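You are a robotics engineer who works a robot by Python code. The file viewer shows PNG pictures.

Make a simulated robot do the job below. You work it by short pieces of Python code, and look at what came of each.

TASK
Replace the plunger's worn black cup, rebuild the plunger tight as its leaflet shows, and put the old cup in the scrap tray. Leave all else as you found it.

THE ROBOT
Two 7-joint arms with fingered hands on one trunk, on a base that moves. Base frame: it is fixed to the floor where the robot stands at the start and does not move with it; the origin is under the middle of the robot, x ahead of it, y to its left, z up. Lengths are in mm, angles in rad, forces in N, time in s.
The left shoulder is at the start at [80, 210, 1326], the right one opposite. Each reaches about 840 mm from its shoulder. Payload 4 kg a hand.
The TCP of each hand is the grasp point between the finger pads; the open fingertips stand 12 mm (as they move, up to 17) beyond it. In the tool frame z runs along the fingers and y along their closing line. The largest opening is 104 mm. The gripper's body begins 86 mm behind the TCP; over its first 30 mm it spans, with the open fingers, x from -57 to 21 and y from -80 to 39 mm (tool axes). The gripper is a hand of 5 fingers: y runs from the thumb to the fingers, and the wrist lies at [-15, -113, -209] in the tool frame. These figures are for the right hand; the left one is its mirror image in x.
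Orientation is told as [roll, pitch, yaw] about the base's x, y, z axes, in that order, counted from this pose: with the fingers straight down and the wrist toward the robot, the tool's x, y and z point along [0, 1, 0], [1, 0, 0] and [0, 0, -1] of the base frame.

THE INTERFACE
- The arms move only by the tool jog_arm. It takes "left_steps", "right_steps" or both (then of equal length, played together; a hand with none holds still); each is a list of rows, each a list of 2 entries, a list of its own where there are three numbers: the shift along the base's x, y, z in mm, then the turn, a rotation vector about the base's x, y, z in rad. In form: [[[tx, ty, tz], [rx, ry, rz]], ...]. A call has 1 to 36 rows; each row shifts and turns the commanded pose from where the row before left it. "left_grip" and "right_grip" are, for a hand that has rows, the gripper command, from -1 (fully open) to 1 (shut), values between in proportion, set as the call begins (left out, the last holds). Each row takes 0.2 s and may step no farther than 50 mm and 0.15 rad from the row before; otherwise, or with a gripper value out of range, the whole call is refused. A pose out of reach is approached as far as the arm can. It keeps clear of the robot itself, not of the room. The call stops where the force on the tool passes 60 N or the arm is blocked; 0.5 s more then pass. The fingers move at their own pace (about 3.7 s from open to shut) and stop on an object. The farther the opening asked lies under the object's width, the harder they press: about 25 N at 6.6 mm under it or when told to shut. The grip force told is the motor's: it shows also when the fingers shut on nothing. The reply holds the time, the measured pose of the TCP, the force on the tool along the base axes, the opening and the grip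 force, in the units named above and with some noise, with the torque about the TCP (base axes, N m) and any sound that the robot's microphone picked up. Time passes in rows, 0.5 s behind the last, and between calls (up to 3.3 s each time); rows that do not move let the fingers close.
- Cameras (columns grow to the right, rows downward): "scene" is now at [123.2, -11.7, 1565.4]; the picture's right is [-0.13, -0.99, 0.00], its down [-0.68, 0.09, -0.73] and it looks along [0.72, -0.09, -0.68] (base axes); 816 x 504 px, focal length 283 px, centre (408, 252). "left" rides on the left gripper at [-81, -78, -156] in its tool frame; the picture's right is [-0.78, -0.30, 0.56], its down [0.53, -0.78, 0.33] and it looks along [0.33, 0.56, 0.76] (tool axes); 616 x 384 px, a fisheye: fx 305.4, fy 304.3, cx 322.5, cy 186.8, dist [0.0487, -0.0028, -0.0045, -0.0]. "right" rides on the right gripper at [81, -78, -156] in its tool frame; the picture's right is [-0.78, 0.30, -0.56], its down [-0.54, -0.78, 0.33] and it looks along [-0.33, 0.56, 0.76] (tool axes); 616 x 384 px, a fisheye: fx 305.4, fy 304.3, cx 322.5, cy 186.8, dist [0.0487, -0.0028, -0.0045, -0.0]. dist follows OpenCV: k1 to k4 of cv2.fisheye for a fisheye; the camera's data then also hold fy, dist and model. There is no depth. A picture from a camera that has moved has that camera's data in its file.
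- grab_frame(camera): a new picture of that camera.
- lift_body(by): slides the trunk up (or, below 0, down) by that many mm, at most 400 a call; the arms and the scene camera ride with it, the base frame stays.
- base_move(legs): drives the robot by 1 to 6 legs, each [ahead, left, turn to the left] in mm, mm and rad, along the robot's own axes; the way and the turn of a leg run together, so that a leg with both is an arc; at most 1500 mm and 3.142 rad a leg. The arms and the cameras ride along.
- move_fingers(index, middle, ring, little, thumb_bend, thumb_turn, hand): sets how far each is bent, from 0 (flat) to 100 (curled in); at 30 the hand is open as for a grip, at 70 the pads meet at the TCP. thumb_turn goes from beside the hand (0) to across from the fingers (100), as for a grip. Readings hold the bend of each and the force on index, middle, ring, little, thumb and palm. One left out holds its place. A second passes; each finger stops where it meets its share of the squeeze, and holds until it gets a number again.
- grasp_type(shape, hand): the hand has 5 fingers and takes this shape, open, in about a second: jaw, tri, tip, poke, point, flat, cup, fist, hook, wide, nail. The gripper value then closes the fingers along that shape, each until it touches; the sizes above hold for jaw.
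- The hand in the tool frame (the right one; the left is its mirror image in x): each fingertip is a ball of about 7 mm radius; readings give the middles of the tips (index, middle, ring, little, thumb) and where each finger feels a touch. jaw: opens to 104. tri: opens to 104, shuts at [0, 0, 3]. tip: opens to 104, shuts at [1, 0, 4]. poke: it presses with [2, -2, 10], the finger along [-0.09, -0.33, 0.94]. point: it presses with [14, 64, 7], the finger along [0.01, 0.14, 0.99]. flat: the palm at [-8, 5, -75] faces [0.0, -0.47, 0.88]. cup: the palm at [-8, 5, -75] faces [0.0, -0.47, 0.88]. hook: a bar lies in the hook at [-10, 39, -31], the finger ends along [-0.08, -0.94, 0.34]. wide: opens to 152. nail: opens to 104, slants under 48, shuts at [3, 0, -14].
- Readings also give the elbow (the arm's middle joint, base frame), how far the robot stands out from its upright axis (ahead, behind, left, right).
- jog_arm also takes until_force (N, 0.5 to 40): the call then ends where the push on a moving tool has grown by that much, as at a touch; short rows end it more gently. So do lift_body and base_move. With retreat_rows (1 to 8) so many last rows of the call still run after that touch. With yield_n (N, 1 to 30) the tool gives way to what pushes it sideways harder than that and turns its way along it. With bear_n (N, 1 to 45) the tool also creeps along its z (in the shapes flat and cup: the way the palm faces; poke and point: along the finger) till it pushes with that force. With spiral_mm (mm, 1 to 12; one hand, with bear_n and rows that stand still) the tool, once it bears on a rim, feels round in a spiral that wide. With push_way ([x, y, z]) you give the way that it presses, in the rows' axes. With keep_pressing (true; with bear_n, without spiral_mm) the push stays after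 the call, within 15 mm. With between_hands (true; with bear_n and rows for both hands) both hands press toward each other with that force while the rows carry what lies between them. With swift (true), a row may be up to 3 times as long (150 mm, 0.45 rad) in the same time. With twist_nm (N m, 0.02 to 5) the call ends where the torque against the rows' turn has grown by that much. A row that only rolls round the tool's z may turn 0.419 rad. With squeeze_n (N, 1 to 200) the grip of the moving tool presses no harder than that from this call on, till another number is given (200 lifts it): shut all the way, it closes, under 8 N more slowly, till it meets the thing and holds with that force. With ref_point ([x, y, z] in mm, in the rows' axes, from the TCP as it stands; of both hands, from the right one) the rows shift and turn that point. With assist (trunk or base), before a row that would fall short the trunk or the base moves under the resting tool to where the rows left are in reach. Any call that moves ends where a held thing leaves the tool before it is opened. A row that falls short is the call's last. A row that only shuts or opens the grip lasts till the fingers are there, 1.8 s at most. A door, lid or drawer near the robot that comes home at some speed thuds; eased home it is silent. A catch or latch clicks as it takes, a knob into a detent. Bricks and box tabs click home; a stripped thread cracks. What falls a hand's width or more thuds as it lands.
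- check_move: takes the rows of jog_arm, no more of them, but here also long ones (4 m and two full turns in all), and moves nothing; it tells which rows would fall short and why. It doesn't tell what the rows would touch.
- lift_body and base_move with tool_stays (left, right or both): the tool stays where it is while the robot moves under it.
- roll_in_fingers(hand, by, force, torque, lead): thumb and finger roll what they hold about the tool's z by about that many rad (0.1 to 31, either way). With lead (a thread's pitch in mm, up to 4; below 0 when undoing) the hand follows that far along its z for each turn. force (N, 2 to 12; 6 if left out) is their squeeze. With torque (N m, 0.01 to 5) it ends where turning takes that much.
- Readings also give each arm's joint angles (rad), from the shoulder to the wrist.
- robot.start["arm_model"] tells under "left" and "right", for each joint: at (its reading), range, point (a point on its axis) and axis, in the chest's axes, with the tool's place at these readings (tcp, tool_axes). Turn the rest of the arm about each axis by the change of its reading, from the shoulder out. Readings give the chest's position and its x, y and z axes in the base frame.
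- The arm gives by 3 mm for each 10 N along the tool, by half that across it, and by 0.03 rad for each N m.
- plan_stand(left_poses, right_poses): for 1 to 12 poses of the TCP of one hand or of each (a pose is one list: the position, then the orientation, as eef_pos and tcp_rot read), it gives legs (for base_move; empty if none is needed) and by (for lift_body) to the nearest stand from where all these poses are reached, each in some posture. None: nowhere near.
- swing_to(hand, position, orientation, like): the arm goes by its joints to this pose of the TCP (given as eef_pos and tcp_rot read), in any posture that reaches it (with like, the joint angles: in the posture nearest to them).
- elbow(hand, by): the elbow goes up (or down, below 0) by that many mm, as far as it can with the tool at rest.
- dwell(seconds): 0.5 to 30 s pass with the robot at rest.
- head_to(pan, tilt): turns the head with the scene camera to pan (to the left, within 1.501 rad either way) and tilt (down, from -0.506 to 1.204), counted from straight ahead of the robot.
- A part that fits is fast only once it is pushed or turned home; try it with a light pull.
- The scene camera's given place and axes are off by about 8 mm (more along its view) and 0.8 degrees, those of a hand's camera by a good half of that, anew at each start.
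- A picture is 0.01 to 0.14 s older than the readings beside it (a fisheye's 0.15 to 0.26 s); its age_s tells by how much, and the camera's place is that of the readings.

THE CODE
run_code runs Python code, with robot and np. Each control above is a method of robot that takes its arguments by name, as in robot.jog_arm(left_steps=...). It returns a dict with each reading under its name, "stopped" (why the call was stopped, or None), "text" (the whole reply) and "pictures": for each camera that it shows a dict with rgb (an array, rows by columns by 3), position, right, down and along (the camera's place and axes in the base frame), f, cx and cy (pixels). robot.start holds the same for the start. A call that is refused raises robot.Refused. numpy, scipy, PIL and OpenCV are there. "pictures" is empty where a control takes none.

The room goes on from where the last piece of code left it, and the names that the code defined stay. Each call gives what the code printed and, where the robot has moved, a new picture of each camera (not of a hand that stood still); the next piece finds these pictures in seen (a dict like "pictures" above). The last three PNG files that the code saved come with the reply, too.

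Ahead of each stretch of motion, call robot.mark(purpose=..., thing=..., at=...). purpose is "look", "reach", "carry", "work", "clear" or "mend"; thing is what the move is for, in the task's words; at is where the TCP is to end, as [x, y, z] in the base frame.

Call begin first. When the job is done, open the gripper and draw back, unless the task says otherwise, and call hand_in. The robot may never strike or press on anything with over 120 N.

Request:
begin()

```text
The code runs in /workdir/runs/start0.
time_s: 0.0
left_eef_pos: [495.9, 211.0, 1090.6]
left_tcp_rot: [-0.001, 0.001, 0.0]
left_contact_force: [0.3, -0.8, -0.5]
left_torque: [0.03, -0.02, 0.03]
left_grip_width: 103.8
left_finger_force: 0.0
left_shape: jaw
left_bend: [30.0, 30.0, 30.0, 30.0, 30.0, 97.0]
left_finger forces: [0.1, 0.1, 0.0, 0.0, 0.0, 0.0]
left_fingertips: [[-5.7, 57.9, 3.4], [10.8, 58.6, 4.0], [28.5, 59.9, 0.0], [43.3, 57.0, -19.6], [-0.1, -58.5, 2.1]]
left_joint angles: [0.12, 0.508, -0.08, 1.963, 0.065, -1.822, -0.002]
left_elbow: [207.5, 228.9, 1057.3]
right_eef_pos: [404.5, -205.6, 1104.7]
right_tcp_rot: [0.001, 0.001, 0.0]
right_contact_force: [-0.5, 0.7, 0.4]
right_torque: [0.01, 0.02, -0.02]
right_grip_width: 103.5
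right_finger_force: 0.0
right_shape: jaw
right_bend: [30.0, 30.0, 30.0, 30.0, 30.0, 97.0]
right_finger forces: [0.0, 0.0, 0.0, 0.1, 0.1, 0.0]
right_fingertips: [[5.6, 57.6, 3.4], [-11.3, 59.3, 4.2], [-27.0, 58.9, 0.2], [-43.0, 56.9, -19.2], [0.0, -58.3, 2.6]]
right_joint angles: [0.379, 0.391, -0.363, 2.302, 0.147, -2.012, 0.112]
right_elbow: [167.5, -252.7, 1043.5]
trunk travel left (down, up): [-701.0, 139.0]
robot x, y, heading: [2.8, 1.2, -0.003]
stands out: [571.0, 270.0, 282.0, 304.0]
chest position: [4.1, -0.1, 1326.8]
chest axes: [[1.0, 0.0, -0.0022], [0.0, 1.0, 0.0], [0.0022, 0.0, 1.0]]
head pan, tilt: [-0.129, 0.75]
at 0 s; pictures: scene, right, left
```

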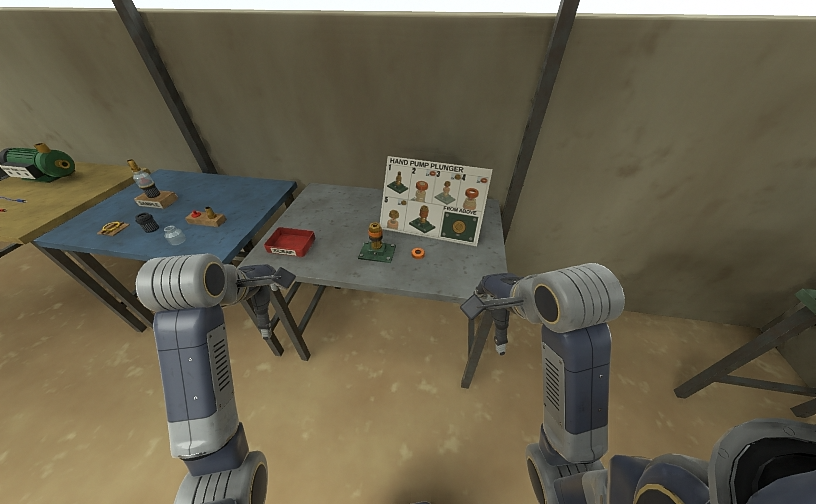

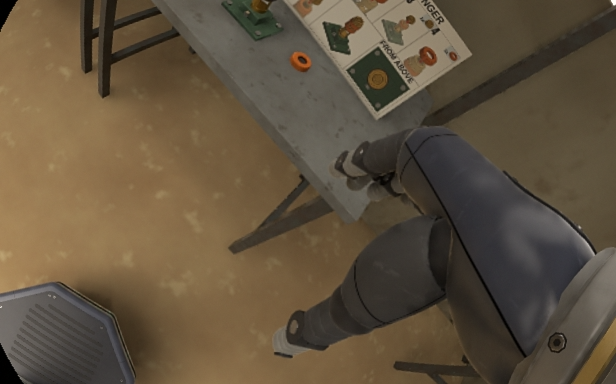

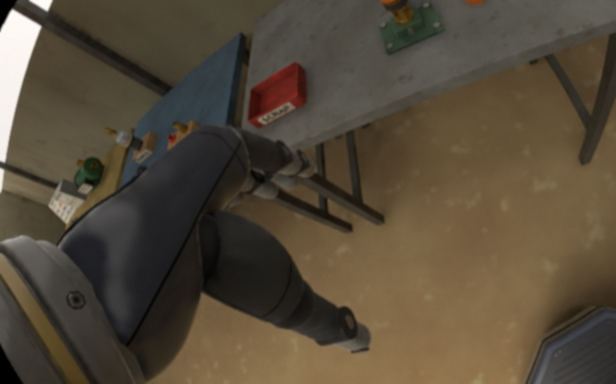

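```python
from PIL import Image
import cv2, json
print(robot.start.keys())
P=robot.start['pictures']
for k,v in P.items():
    print(k,{a:(b if a!='rgb' else b.shape) for a,b in v.items()})
def crop(p,box,s,name):
    im=Image.fromarray(p['rgb'] if isinstance(p,dict) else p).crop(box)
    im=im.resize((int(im.width*s),int(im.height*s)),Image.LANCZOS); im.save(name)
crop(P['scene'],(340,140,510,280),7,'a.png')
crop(P['right'],(200,0,490,140),4,'b.png')
print(robot.start['arm_model'])
```

```text
dict_keys(['stopped', 'text', 'time_s', 'left_eef_pos', 'left_tcp_rot', 'left_contact_force', 'left_torque', 'left_grip_width', 'left_finger_force', 'left_shape', 'left_bend', 'left_finger forces', 'left_fingertips', 'left_joint angles', 'left_elbow', 'right_eef_pos', 'right_tcp_rot', 'right_contact_force', 'right_torque', 'right_grip_width', 'right_finger_force', 'right_shape', 'right_bend', 'right_finger forces', 'right_fingertips', 'right_joint angles', 'right_elbow', 'trunk travel left (down, up)', 'robot x, y, heading', 'stands out', 'chest position', 'chest axes', 'head pan, tilt', 'pictures', 'arm_model'])
scene {'position': array([ 123.2,  -11.7, 1565.4]), 'right': array([-1.282e-01, -9.918e-01,  2.000e-04]), 'down': array([-0.6778,  0.0874, -0.73  ]), 'along': array([ 0.724 , -0.0937, -0.6834]), 'f': 282.9, 'cx': 408.0, 'cy': 252.0, 'age_s': 0.116, 'rgb': (504, 816, 3)}
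right {'position': array([ 326.2, -125.2, 1258.9]), 'right': array([ 0.2963, -0.7764,  0.5562]), 'down': array([-0.7773, -0.5345, -0.3319]), 'along': array([ 0.555 , -0.334 , -0.7619]), 'f': 305.4, 'cx': 322.5, 'cy': 186.8, 'fy': 304.3, 'dist': array([ 0.0487, -0.0028, -0.0045, -0.    ]), 'model': 'fisheye', 'age_s': 0.167, 'rgb': (384, 616, 3)}
left {'position': array([ 417.8,  129.9, 1245.4]), 'right': array([-0.2968, -0.7758, -0.5567]), 'down': array([-0.7774,  0.5349, -0.3309]), 'along': array([ 0.5545,  0.3346, -0.7619]), 'f': 305.4, 'cx': 322.5, 'cy': 186.8, 'fy': 304.3, 'dist': array([ 0.0487, -0.0028, -0.0045, -0.    ]), 'model': 'fisheye', 'age_s': 0.22, 'rgb': (384, 616, 3)}
{'left': {'at': [0.12113, 0.50807, -0.08046, 1.9628, 0.0637, -1.82177, -0.00122], 'range': [[-1.8675, 1.8675], [-1.15192, 2.16421], [-2.56563, 2.56563], [0.03491, 2.56563], [-2.86234, 2.86234], [-2.00713, 2.00713], [-3.00197, 3.00197]], 'point': [[77.0, 210.1, 70.3], [77.1, 210.1, 0.3], [120.7, 215.3, -78.3], [205.1, 227.2, -271.3], [249.2, 226.0, -183.7], [376.0, 226.2, -23.9], [418.3, 226.2, -79.6]], 'axis': [[-0.0022, 0.0, 1.0], [0.1208, -0.9927, 0.0003], [-0.4849, -0.0587, 0.8726], [0.0508, -0.9979, -0.0389], [-0.6216, -0.0011, -0.7833], [0.0009, -1.0, 0.0007], [-0.6044, 0.0, 0.7967]], 'slides': [False, False, False, False, False, False, False], 'tcp': [490.1, 211.2, -232.7], 'tool_axes': [[0.0, 1.0, 0.0], [1.0, 0.0, 0.0032], [0.0032, 0.0, -1.0]]}, 'right': {'at': [0.37943, 0.39026, -0.3632, 2.30261, 0.14696, -2.01271, 0.11153], 'range': [[-1.8675, 1.8675], [-1.15192, 2.16421], [-2.56563, 2.56563], [0.03491, 2.56563], [-2.86234, 2.86234], [-2.00713, 2.00713], [-3.00197, 3.00197]], 'point': [[77.0, -209.9, 70.3], [77.1, -209.9, 0.3], [109.1, -222.6, -82.9], [165.0, -252.4, -284.1], [191.2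, -240.7, -190.3], [284.4, -220.0, -10.1], [326.7, -220.0, -65.8]], 'axis': [[0.0022, 0.0, -1.0], [-0.3703, -0.9289, -0.0008], [0.3554, -0.1409, -0.924], [-0.0413, -0.99, 0.1351], [0.4572, 0.1015, 0.8836], [0.0892, -0.9937, 0.068], [0.6043, -0.0003, -0.7967]], 'slides': [False, False, False, False, False, False, False], 'tcp': [398.6, -205.1, -218.9], 'tool_axes': [[-0.0005, 1.0, -0.0007], [1.0, 0.0005, 0.0032], [0.0032, -0.0007, -1.0]]}}
at 0 s; pictures: a.png, b.png
```

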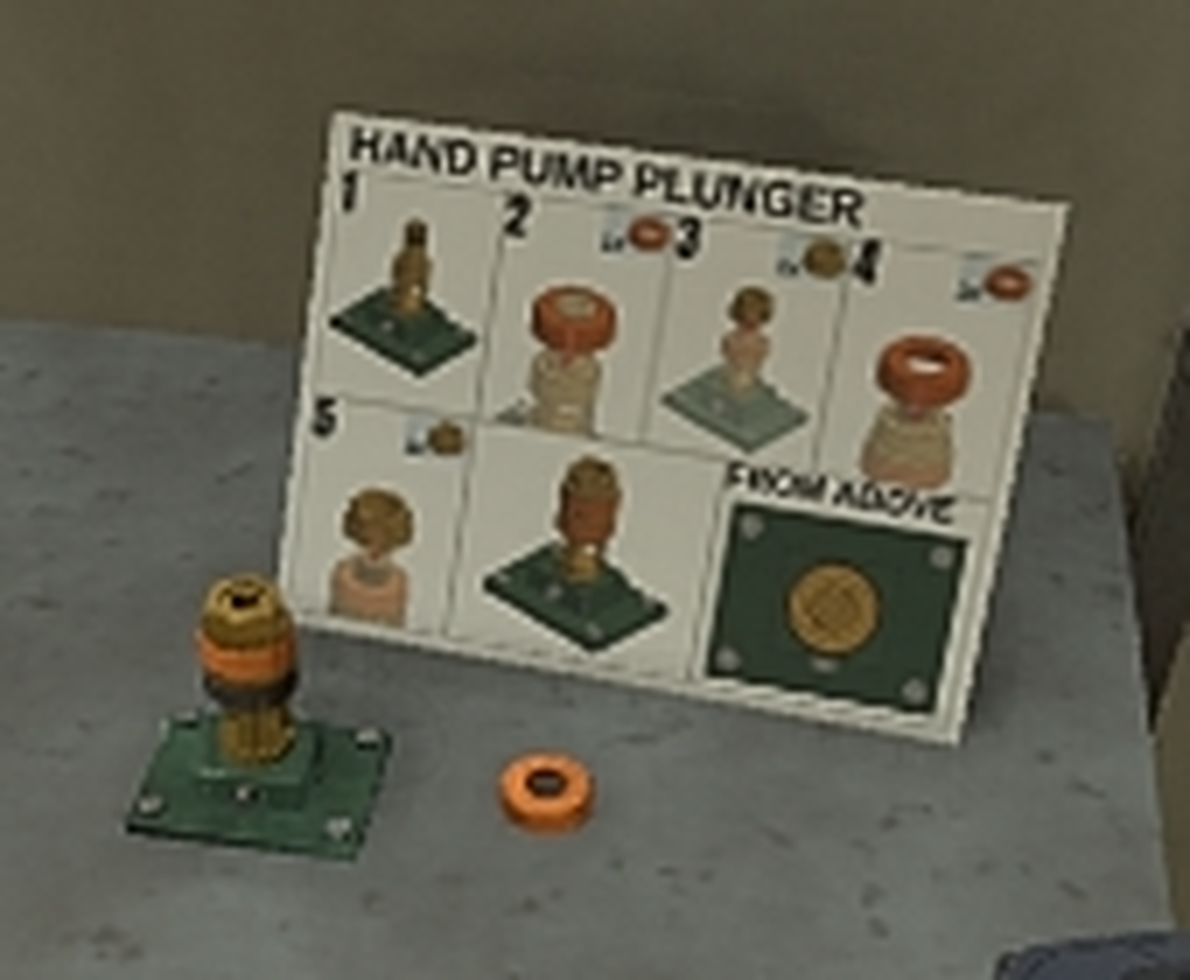

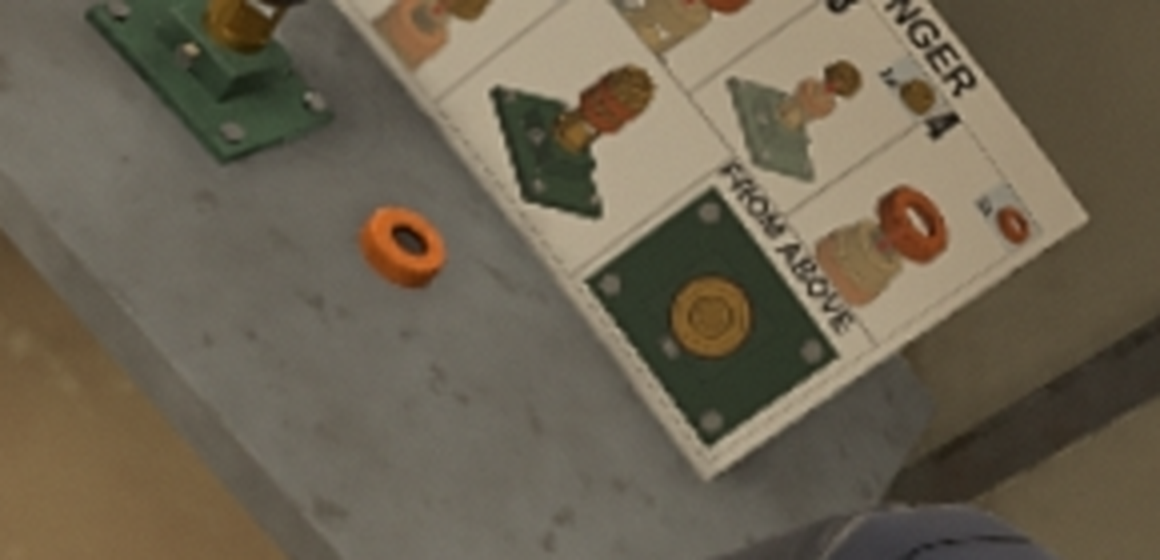

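```python
def ray(p,u,v):
    if p.get('model')=='fisheye':
        K=np.array([[p['f'],0,p['cx']],[0,p['fy'],p['cy']],[0,0,1.]])
        xd=(u-p['cx'])/p['f']; yd=(v-p['cy'])/p['fy']; td=np.hypot(xd,yd); k=p['dist']; t=td
        for _ in range(30):
            t=t-(t*(1+k[0]*t**2+k[1]*t**4+k[2]*t**6+k[3]*t**8)-td)/(1+3*k[0]*t**2+5*k[1]*t**4+7*k[2]*t**6+9*k[3]*t**8)
        d=np.array([np.sin(t)*xd/max(td,1e-9),np.sin(t)*yd/max(td,1e-9),np.cos(t)])
    else:
        d=np.array([(u-p['cx'])/p['f'],(v-p['cy'])/p['f'],1.])
    w=d[0]*np.array(p['right'])+d[1]*np.array(p['down'])+d[2]*np.array(p['along'])
    return np.array(p['position'],float),w/np.linalg.norm(w)
def proj(p,X):
    X=np.atleast_2d(np.array(X,float))-p['position']
    x=X@p['right'];y=X@p['down'];z=X@p['along']
    if p.get('model')=='fisheye':
        r=np.hypot(x,y);t=np.arctan2(r,z);k=p['dist'];td=t*(1+k[0]*t**2+k[1]*t**4+k[2]*t**6+k[3]*t**8)
        return np.c_[p['cx']+p['f']*td*x/np.maximum(r,1e-9),p['cy']+p['fy']*td*y/np.maximum(r,1e-9)].squeeze()
    return np.c_[p['cx']+p['f']*x/z,p['cy']+p['f']*y/z].squeeze()
def tri(*obs):
    A=np.zeros((3,3));b=np.zeros(3);R=[]
    for p,u,v in obs:
        o,d=ray(p,u,v);M=np.eye(3)-np.outer(d,d);A+=M;b+=M@o;R.append((o,M))
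    X=np.linalg.solve(A,b)
    return X.round(1),[round(float(np.linalg.norm(M@(X-o))),1) for o,M in R]
def onz(p,u,v,z):
    o,d=ray(p,u,v);return (o+d*(z-o[2])/d[2]).round(1)
S,Rr,L=P['scene'],P['right'],P['left']
print('cup',tri((S,340+547/7-.5,140+783/7-.5),(Rr,200+405/4-.5,239/4-.5)))
print('bolt FR',tri((S,340+339/7-.5,140+827/7-.5),(Rr,200+232/4-.5,131/4-.5),(L,438,24)))
print('leaf BR',tri((S,340+960/7-.5,140+743/7-.5),(Rr,200+708/4-.5,480/4-.5)))
print('leaf TR',tri((S,340+1069/7-.5,140+205/7-.5),(Rr,200+1088/4-.5,216/4-.5)))
crop(P['left'],(230,0,500,140),4,'a.png')
crop(P['scene'],(230,140,520,320),4,'b.png')
```

```text
cup (array([ 912.3, -151.5,  819.5]), [0.1, 0.1])
bolt FR (array([877.7, -36.8, 835.1]), [2.7, 1.7, 1.8])
leaf BR (array([ 916.1, -389.6,  818.4]), [1.3, 1.3])
leaf TR (array([1056.1, -451.2, 1071.2]), [2.3, 2.3])
at 0 s; pictures: a.png, b.png
```

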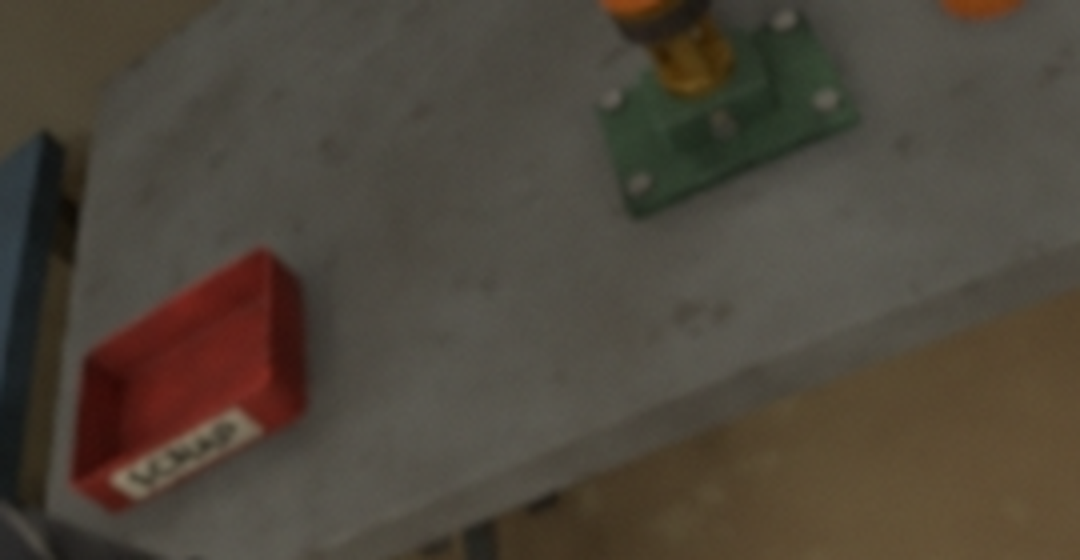

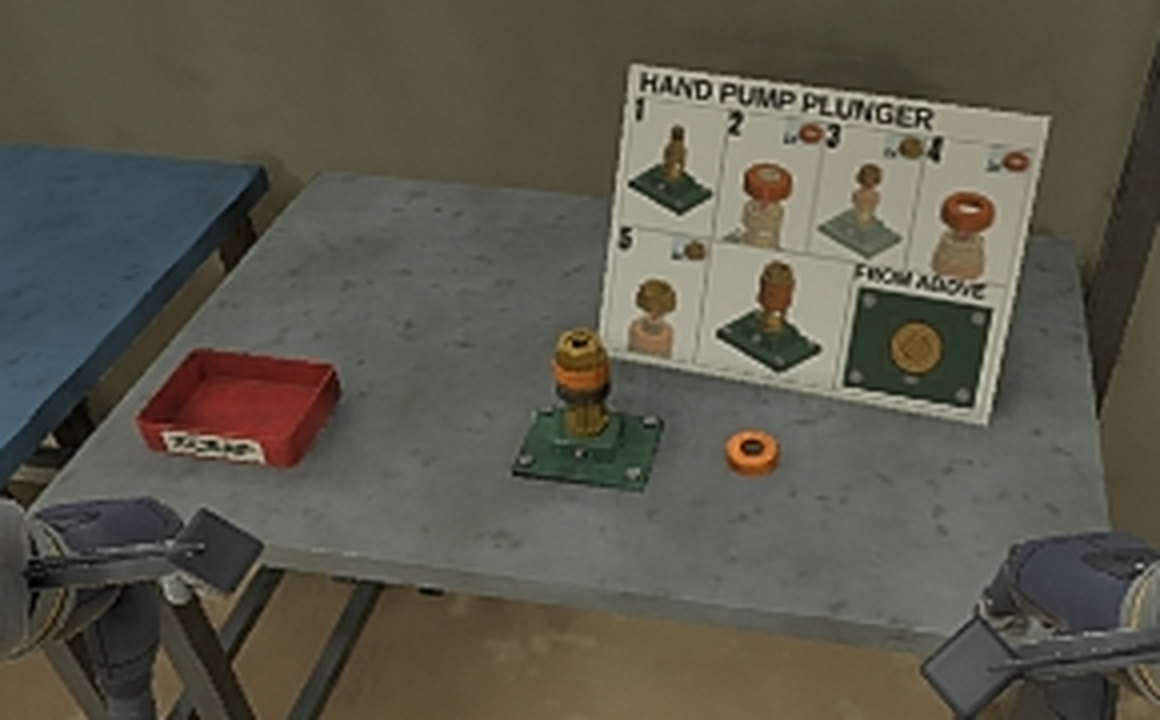

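```python
def sb(x,y): return (S,230+x/4-.5,140+y/4-.5)
def lb(x,y): return (L,230+x/4-.5,y/4-.5)
print('bolts',tri(sb(527,459),lb(638,182)),tri(sb(634,473),lb(825,98)),tri(sb(651,421),lb(785,19)))
print('tray',tri(sb(337,363),lb(268,250)),tri(sb(192,350),lb(82,360)),tri(sb(138,418),lb(74,485)),tri(sb(295,432),lb(268,385)))
for n,q in dict(e1=(265,545),e2=(930,620),bl=(320,172),br=(1072,240),r=(1110,520),leafBL=(598,355),leafBR=(990,424),plFL=(512,474),plFR=(644,490),plBR=(664,420)).items():
    print(n,onz(*sb(*q),815))
for z in (900,920,940,960,980): print(onz(*sb(579,342),z))
print(robot.plan_stand(right_poses=[[915,10,960,0,0,0],[912,-151,825,0,0,0],[915,10,1050,0,0,0]],left_poses=[[915,10,900,0,0,0],[900,350,860,0,0,0]]))
```

```text
bolts (array([904.1,  63.6, 840.3]), [1.9, 1.9]) (array([876.9, -33.9, 837.6]), [2.8, 2.8]) (array([944.8, -55.6, 838.9]), [2.5, 2.5])
tray (array([1063. ,  252. ,  845.2]), [0.3, 0.3]) (array([1076.2,  389.4,  865.7]), [1.4, 1.4]) (array([997.2, 427.9, 849.6]), [2.0, 2.0]) (array([1030.1,  305.7,  787.6]), [2.2, 2.2])
e1 [846.6 297.8 815. ]
e2 [ 688.8 -267.1  815. ]
bl [1515.2  330.9  815. ]
br [1231.6 -592.   815. ]
r [ 779.6 -460.2  815. ]
leafBL [1081.   -10.9  815. ]
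leafBR [ 920.6 -391.8  815. ]
plFL [909.7  79.8 815. ]
plFR [872.3 -42.7 815. ]
plBR [968.  -70.7 815. ]
[994.8   6.  900. ]
[968.6   5.4 920. ]
[942.4   4.9 940. ]
[916.2   4.4 960. ]
[890.    3.8 980. ]
{'stopped': None, 'text': 'legs: [[300.0, 0.0, 0.0]]\nby: -100.0', 'legs': [[300.0, 0.0, 0.0]], 'by': -100.0, 'pictures': {}}
at 0 s; pictures: scene
```

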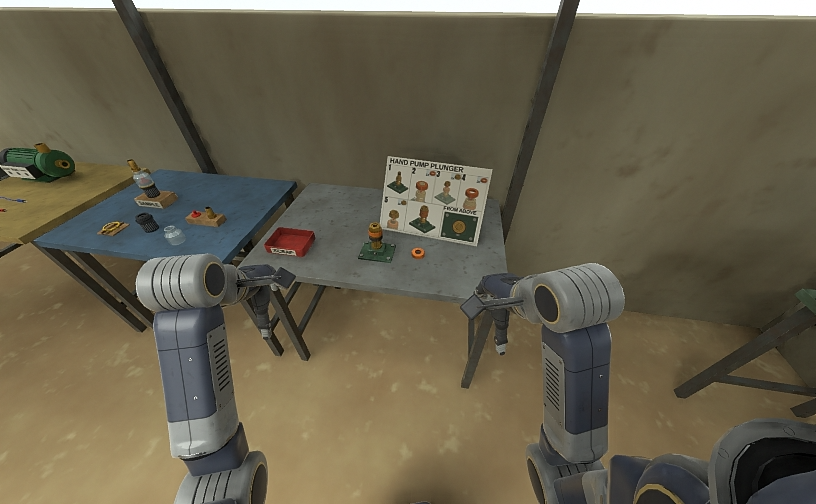

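```python
th=-0.273
V=np.array([[np.sin(th)/th,-(1-np.cos(th))/th],[(1-np.cos(th))/th,np.sin(th)/th]])
al=np.linalg.solve(V,np.array([461,172.]));print(al)
robot.mark(purpose='reach',thing='plunger',at=[797,-132,1105])
r=robot.base_move(legs=[[float(al[0]),float(al[1]),th]])
print(r['text'])
```

```text
[434.65528146 233.85692172]
time_s: 3.5
left_eef_pos: [993.9, 239.4, 1090.2]
left_tcp_rot: [0.0, 0.005, -0.276]
left_contact_force: [-0.2, 0.3, -0.2]
left_torque: [-0.01, 0.01, 0.03]
left_grip_width: 103.8
left_finger_force: 0.0
left_shape: jaw
left_bend: [30.0, 30.0, 30.0, 30.0, 30.0, 97.0]
left_finger forces: [0.1, 0.0, 0.0, 0.1, 0.1, 0.0]
left_fingertips: [[-5.7, 57.9, 3.4], [10.8, 58.6, 4.0], [28.5, 59.9, 0.0], [43.3, 57.0, -19.6], [-0.1, -58.5, 2.1]]
left_joint angles: [0.12, 0.51, -0.08, 1.96, 0.063, -1.822, -0.002]
left_elbow: [723.5, 333.2, 1053.5]
right_eef_pos: [793.4, -136.6, 1105.6]
right_tcp_rot: [0.0, 0.003, -0.276]
right_contact_force: [-0.1, -0.4, -1.0]
right_torque: [-0.01, 0.01, 0.01]
right_grip_width: 103.5
right_finger_force: 0.0
right_shape: jaw
right_bend: [30.0, 30.0, 30.0, 30.0, 30.0, 97.0]
right_finger forces: [0.0, 0.0, 0.0, 0.0, 0.0, 0.1]
right_fingertips: [[5.6, 57.6, 3.4], [-11.3, 59.3, 4.2], [-27.0, 58.9, 0.2], [-43.0, 56.9, -19.2], [0.0, -58.3, 2.6]]
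right_joint angles: [0.379, 0.391, -0.363, 2.3, 0.147, -2.012, 0.113]
right_elbow: [551.4, -116.4, 1044.3]
trunk travel left (down, up): [-701.0, 139.0]
robot x, y, heading: [464.3, 175.1, -0.278]
stands out: [572.0, 270.0, 282.0, 304.0]
chest position: [463.7, 170.5, 1325.7]
chest axes: [[0.962, -0.2731, -0.0029], [0.2731, 0.962, -0.0002], [0.0029, -0.0006, 1.0]]
head pan, tilt: [-0.129, 0.75]
at 3 s; pictures: scene, right, left
```

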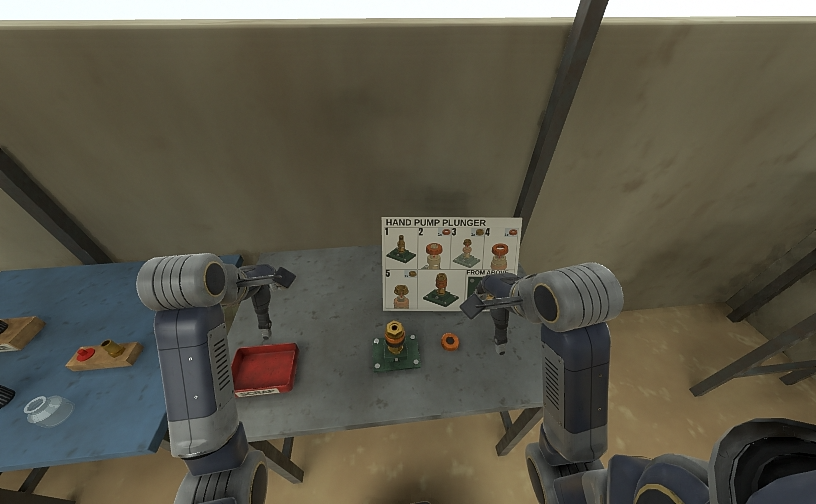

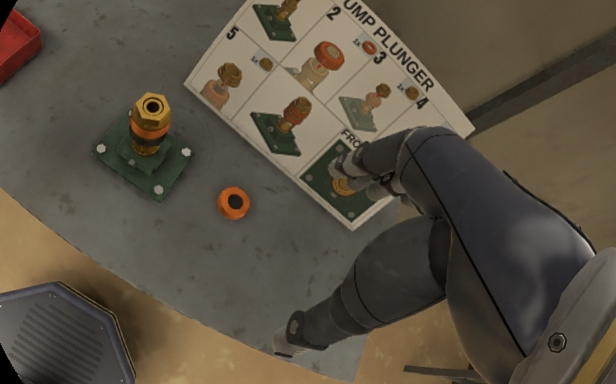

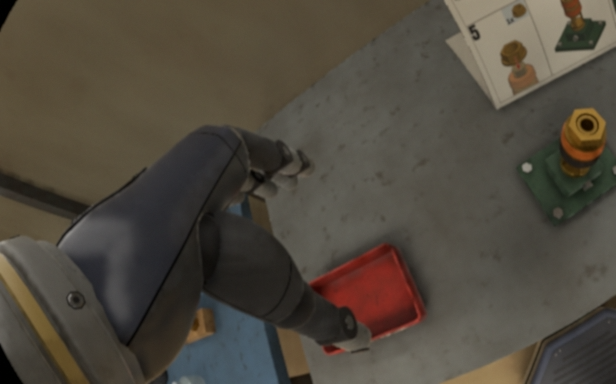

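```python
def avg(cam,n=8):
    ps=[robot.grab_frame(camera=cam)['pictures'][cam] for _ in range(n)]
    p=dict(ps[-1]); p['rgb']=np.clip(np.mean([q['rgb'].astype(float) for q in ps],0),0,255).astype(np.uint8)
    for k in('position','right','down','along'): p[k]=np.mean([q[k] for q in ps],0)
    return p
S1,R1,L1=avg('scene'),avg('right'),avg('left')
crop(S1,(365,210,530,380),7,'a.png')
crop(R1,(180,0,440,170),5,'b.png')
crop(R1,(80,80,270,230),7,'c.png')
```

```text
at 3 s; pictures: a.png, b.png, c.png
```

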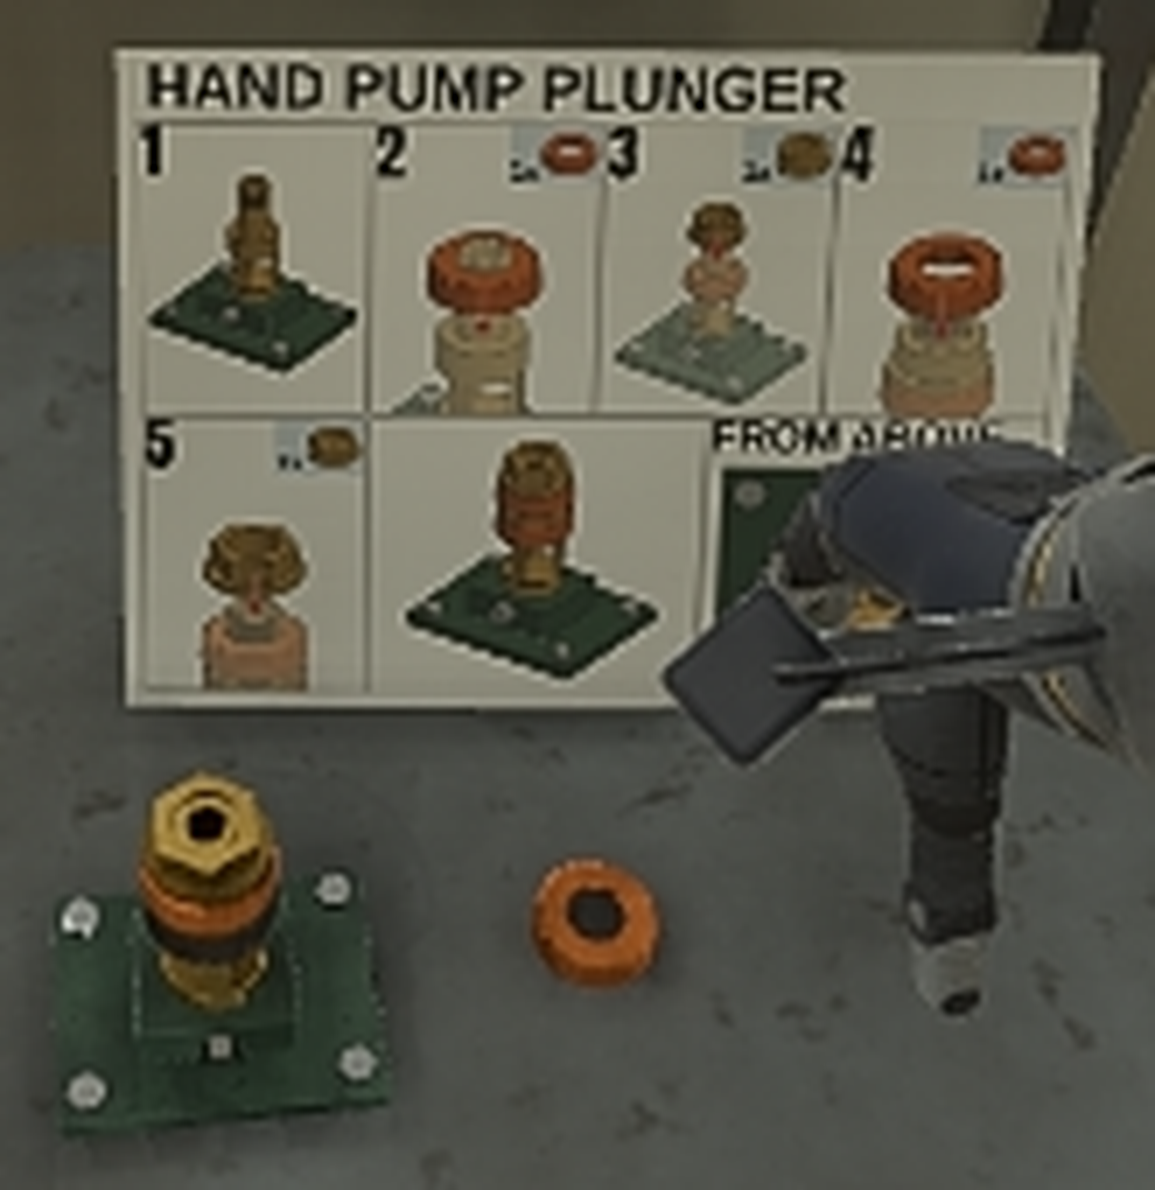

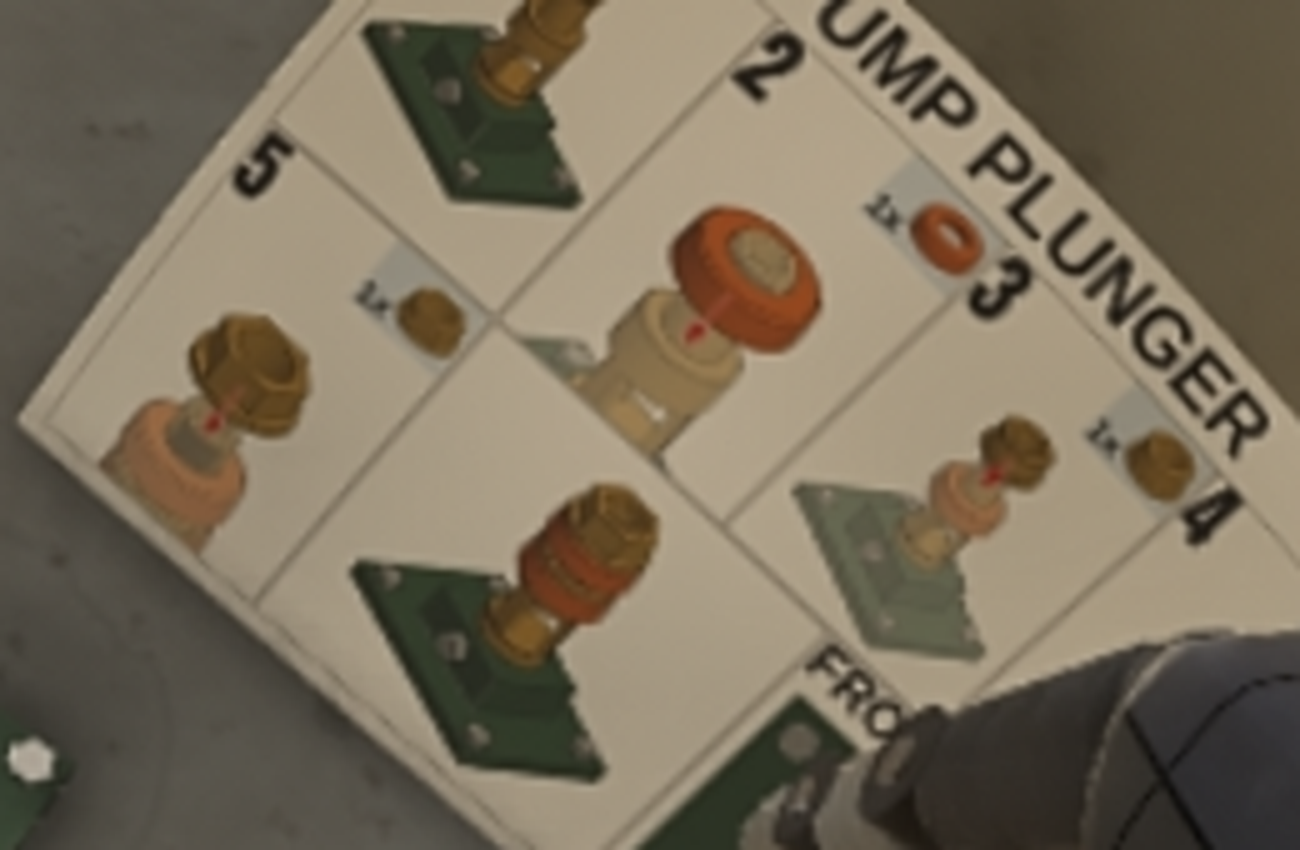

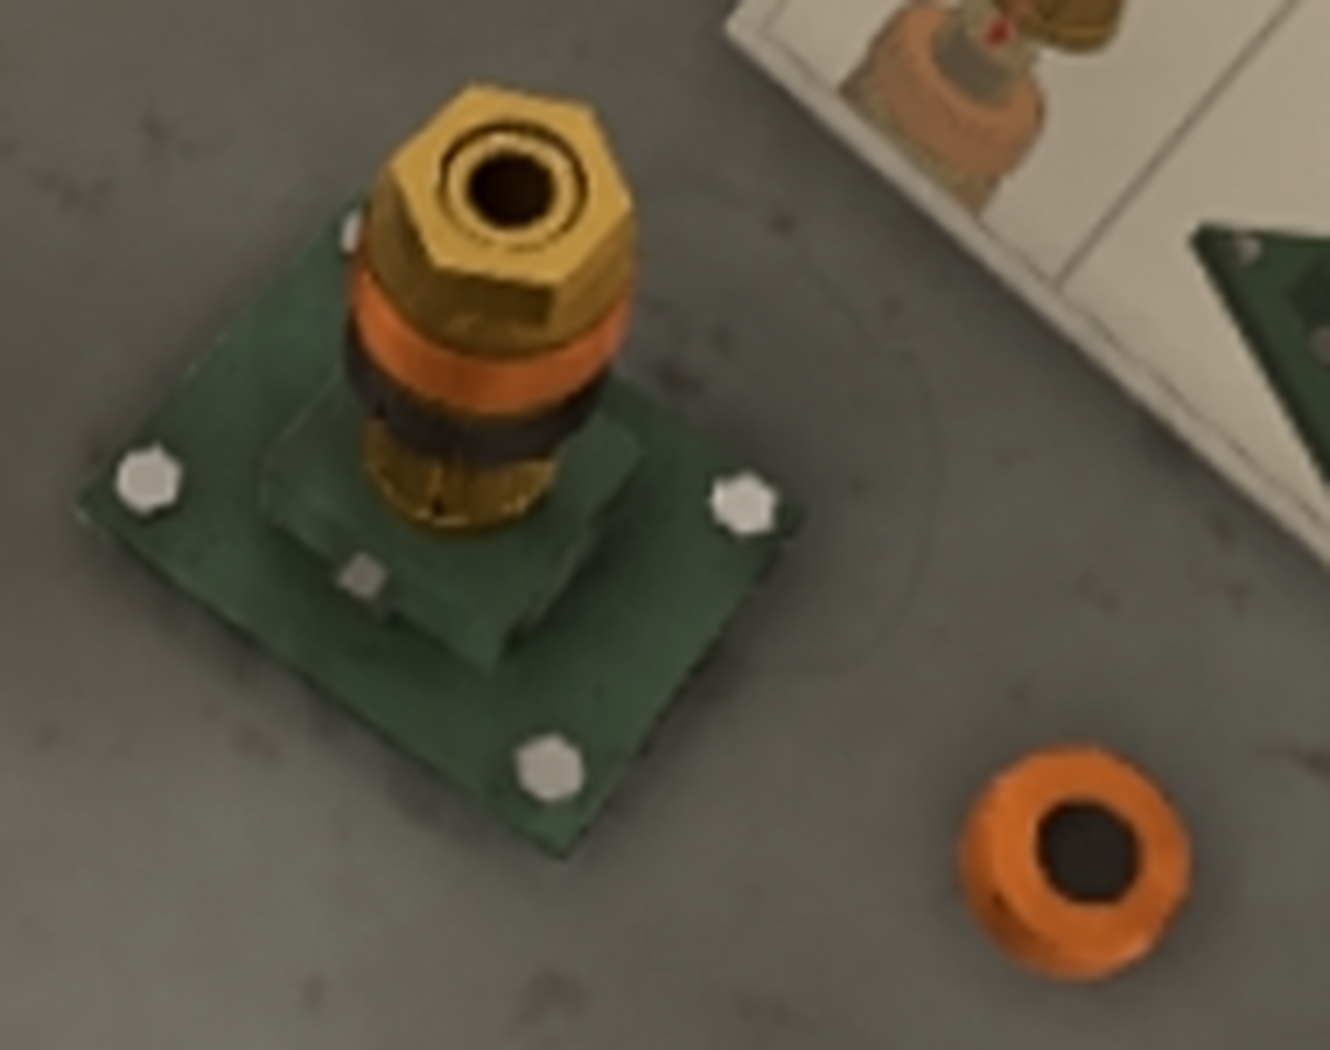

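```python
crop(L1,(490,90,616,235),8,'a.png')
crop(R1,(120,85,185,165),14,'b.png')
crop(S1,(365,312,470,380),12,'c.png')
```

```text
at 3 s; pictures: a.png, b.png, c.png
```

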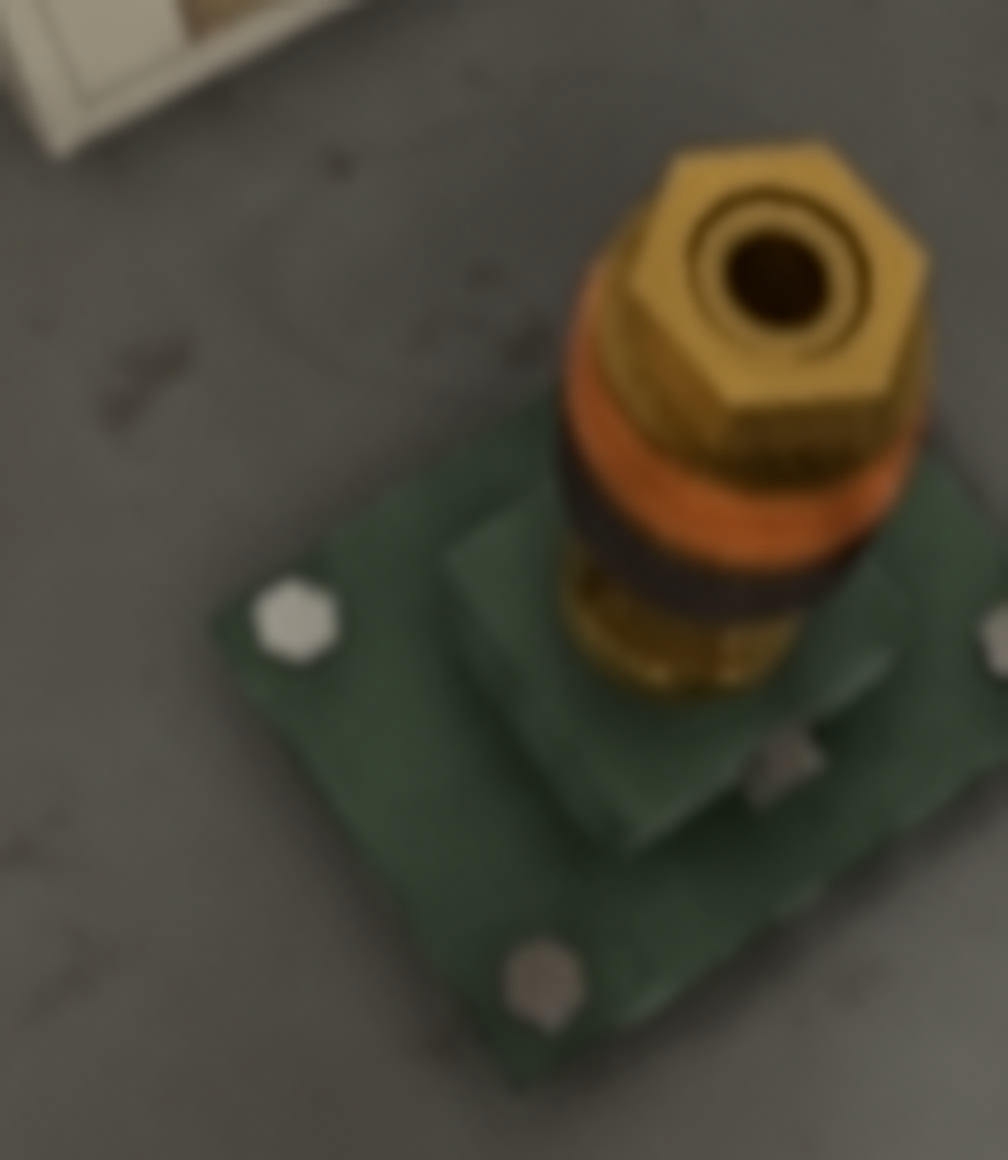

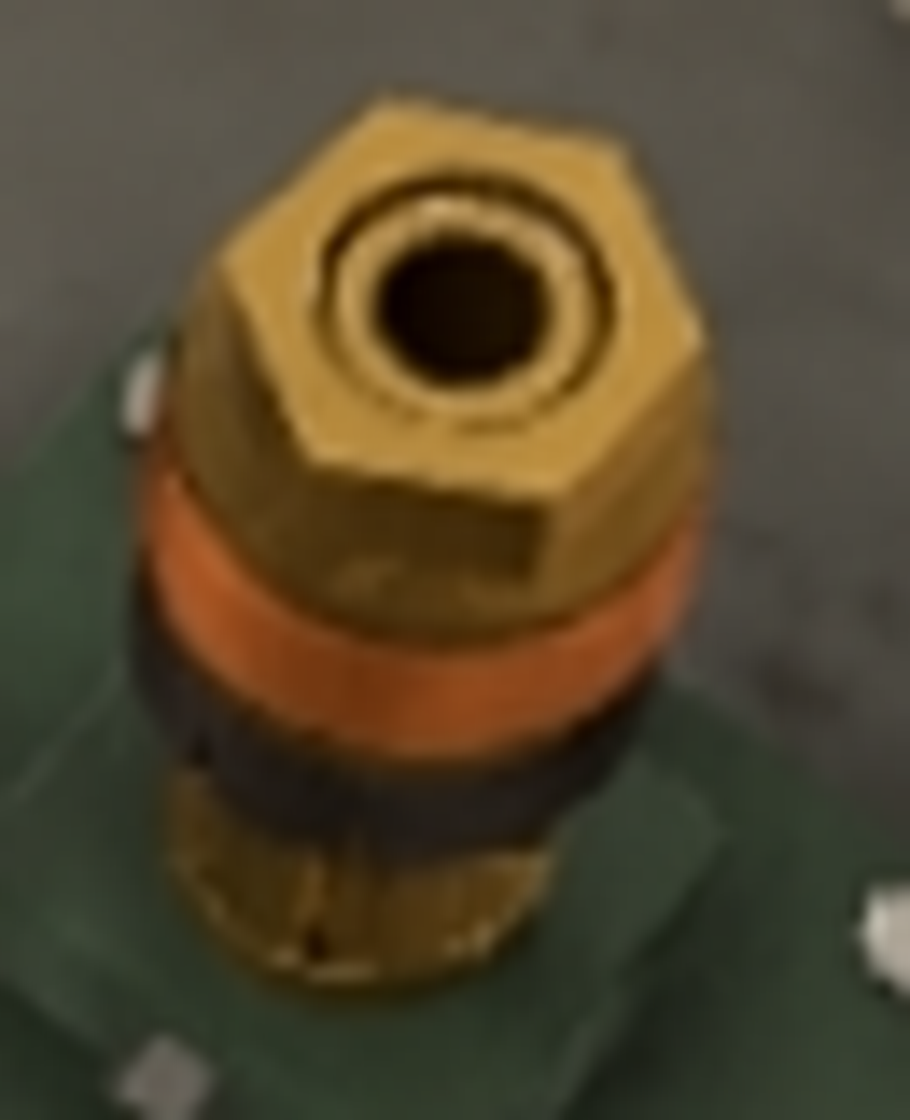

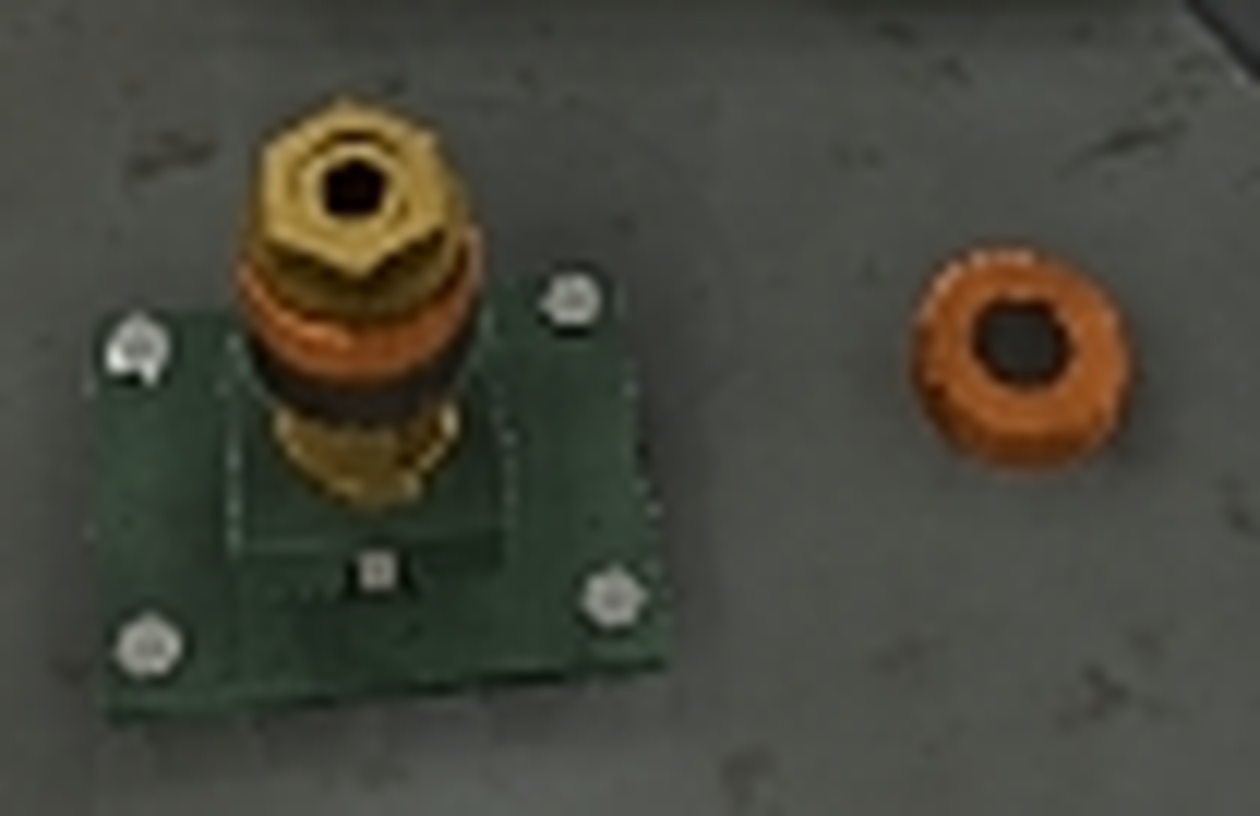

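```python
from scipy.optimize import least_squares
from scipy.spatial.transform import Rotation as Ro
OBS=[]  # (cam, pic, name,u,v,sigma)
def add(cam,p,x0,y0,s,d,sig=0.5):
    for n,(x,y) in d.items(): OBS.append((cam,p,n,x0+x/s-.5,y0+y/s-.5,sig))
add('scene',S,340,140,7,dict(cup=(547,783),bFR=(339,827),bFL=(150,803),bBR=(369,737),lBR=(960,743),lTR=(1069,205),top=(244,598),lTL=(333,113)),0.7)
add('right',Rr,200,0,4,dict(cup=(408,238),bFR=(232,131),bBR=(315,100),lBR=(708,480),lTR=(1088,216)),0.7)
add('left',L,230,0,4,dict(bFL=(638,182),bFR=(825,98),bBR=(785,19),bBL=(611,99)),0.7)
add('scene',S1,365,312,12,dict(cup=(1022,342),bFR=(614,596),bFL=(148,644),bBR=(572,298),bBL=(139,345),top=(354,187)))
add('scene',S1,365,210,7,dict(lBL=(128,708),lTL=(114,47),lTR=(1101,54)),0.7)
add('right',R1,80,80,7,dict(cup=(1088,851),bFR=(552,765),bFL=(149,478),bBR=(745,502),lBL=(724,25)))
add('right',R1,120,85,14,dict(top=(464,308),h0=(385,95),h1=(618,147),h2=(706,340),h3=(553,502),h4=(310,458),h5=(222,262)))
add('left',L1,490,90,8,dict(top=(778,277),h0=(826,140),h5=(676,153),h4=(628,283),h3=(728,402),h2=(884,392),h1=(930,260),bBL=(297,619),bFL=(545,980),lBL=(58,160)))
# hex corner identity check
for nm,p,x0,y0,s,pts in(('R',R1,120,85,14,[(385,95),(618,147),(706,340),(553,502),(310,458),(222,262)]),('L',L1,490,90,8,[(826,140),(930,260),(884,392),(728,402),(628,283),(676,153)])):
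    X=np.array([onz(p,x0+x/s-.5,y0+y/s-.5,950) for x,y in pts]);c=X.mean(0)
    print(nm,c,np.degrees(np.arctan2(*(X-c)[:,1::-1].T)).round(0),np.linalg.norm(X-c,axis=1).round(1))
```

```text
R [944.15         3.78333333 950.        ] [  41.  -18.  -78. -139.  162.  104.] [21.  20.3 20.3 20.4 20.2 20.3]
L [948.46666667   3.65       950.        ] [ -78. -138.  163.  102.   43.  -17.] [20.8 20.5 20.5 20.5 20.5 20.7]
at 3 s; pictures: none, as the robot has not moved
```

```python
OBS=[o for o in OBS if o[1] is not L1]
add('left',L1,490,90,8,dict(top=(778,277),h2=(826,140),h1=(676,153),h0=(628,283),h5=(728,402),h4=(884,392),h3=(930,260),bBL=(297,619),bFL=(545,980),lBL=(58,160)))
CAL={c:np.zeros(6) for c in('scene','right','left')}
def cor(cam,p,c=None):
    c=CAL[cam] if c is None else c
    M=np.c_[p['right'],p['down'],p['along']]
    q=dict(p);q['position']=p['position']+M@c[:3];M2=M@Ro.from_rotvec(c[3:]).as_matrix()
    q['right'],q['down'],q['along']=M2.T;return q
KNOWN={}
def ba(verbose=True):
    global CAL,PT
    names=sorted({o[2] for o in OBS if sum(k[2]==o[2] for k in OBS)>1})
    X0=[tri(*[(o[1],o[3],o[4]) for o in OBS if o[2]==n])[0] for n in names]
    cams=['scene','right','left']
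    def f(x):
        C={c:x[6*i:6*i+6] for i,c in enumerate(cams)};X=dict(zip(names,x[18:].reshape(-1,3)));r=[]
        for cam,p,n,u,v,s in OBS:
            if n in X: r+=list((proj(cor(cam,p,C[cam]),X[n])-[u,v])/s)
        for c in cams:
            k=1 if c=='scene' else .55
            r+=list(C[c]/(k*np.array([5,5,8,.009,.009,.009])))
        zs=np.array([X[b][2] for b in('bFR','bFL','bBR','bBL')]);r+=list((zs-zs.mean())/.2)
        for n,(v,s) in KNOWN.items(): r+=list((X[n]-v)/np.array(s))
        return np.array(r)
    s=least_squares(f,np.r_[np.zeros(18),np.ravel(X0)],loss='soft_l1',x_scale='jac')
    CAL={c:s.x[6*i:6*i+6] for i,c in enumerate(cams)};PT=dict(zip(names,s.x[18:].reshape(-1,3)))
    sd=np.sqrt(np.diag(np.linalg.inv(s.jac.T@s.jac)))[18:].reshape(-1,3)
    if verbose:
        print('rms',np.sqrt(np.mean(s.fun**2)).round(2))
        for c in cams: print(c,CAL[c][:3].round(1),CAL[c][3:].round(4))
        for n,e in zip(names,sd): print(n,PT[n].round(1),e.round(1))
np.set_printoptions(suppress=True,linewidth=150)
ba()
def circ(c,rad,n=60):
    a=np.linspace(0,2*np.pi,n);return np.c_[c[0]+rad*np.cos(a),c[1]+rad*np.sin(a),np.full(n,c[2])]
def over(cam,p,box,s,name,curves,gain=1.0):
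    im=Image.fromarray(np.clip(p['rgb']*float(gain),0,255).astype(np.uint8)).crop(box);im=np.array(im.resize((int(im.width*s),int(im.height*s)),Image.LANCZOS))
    cols=[(0,255,255),(255,0,255),(0,255,0),(255,255,255),(80,120,255),(255,255,0),(255,0,0)]
    for i,cv in enumerate(curves):
        uv=(np.atleast_2d(proj(cor(cam,p),cv))+.5-np.array(box[:2]))*s
        for u in uv: cv2.circle(im,(int(round(u[0])),int(round(u[1]))),1,cols[i%7],-1)
    Image.fromarray(im).save(name)
T=PT['top'];c=PT['cup']
over('right',R1,(120,85,185,165),14,'b.png',[circ(T,11),circ(T-[0,0,14],22.5),circ(T-[0,0,34],25),circ(T-[0,0,54],25)],1.4)
over('right',R1,(205,175,265,230),14,'a.png',[circ(c,12),circ(c,23),circ(c-[0,0,16],25)],1.4)
```

```text
rms 0.35
scene [ 1.6  0.2 -4.7] [0.0044 0.002  0.001 ]
right [2.  0.4 2.9] [ 0.0004  0.0034 -0.0043]
left [-1.4  1.2  2.4] [ 0.0004 -0.0016  0.0033]
bBL [1003.1   40.8  819.5] [2.7 2.9 4.1]
bBR [972.1 -60.5 819.5] [2.5 2.7 4.1]
bFL [930.5  63.3 819.5] [2.7 2.9 4.1]
bFR [899.3 -38.3 819.5] [2.5 2.8 4.1]
cup [ 918.6 -156.5  818.2] [2.7 2.7 4.8]
h0 [967.   15.2 938.8] [2.6 2.7 3.9]
h1 [971.7  -5.6 938.3] [2.6 2.6 3.9]
h2 [955.8 -19.7 939.1] [2.6 2.6 3.9]
h3 [935.6 -13.  938.7] [2.5 2.6 3.9]
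h4 [931.3   7.3 938.6] [2.6 2.6 3.9]
h5 [947.   21.2 937.6] [2.6 2.7 3.9]
lBL [1101.   -13.   810.2] [3.1 3.1 5.5]
lBR [ 933.3 -400.9  808.1] [26.4 12.4 21.4]
lTL [1244.9  -74.7 1067.2] [11.2  4.   8.5]
lTR [1072.8 -461.6 1068.4] [5.2 3.9 5.1]
top [951.4   1.  936.9] [2.6 2.6 3.9]
at 3 s; pictures: b.png, a.png
```

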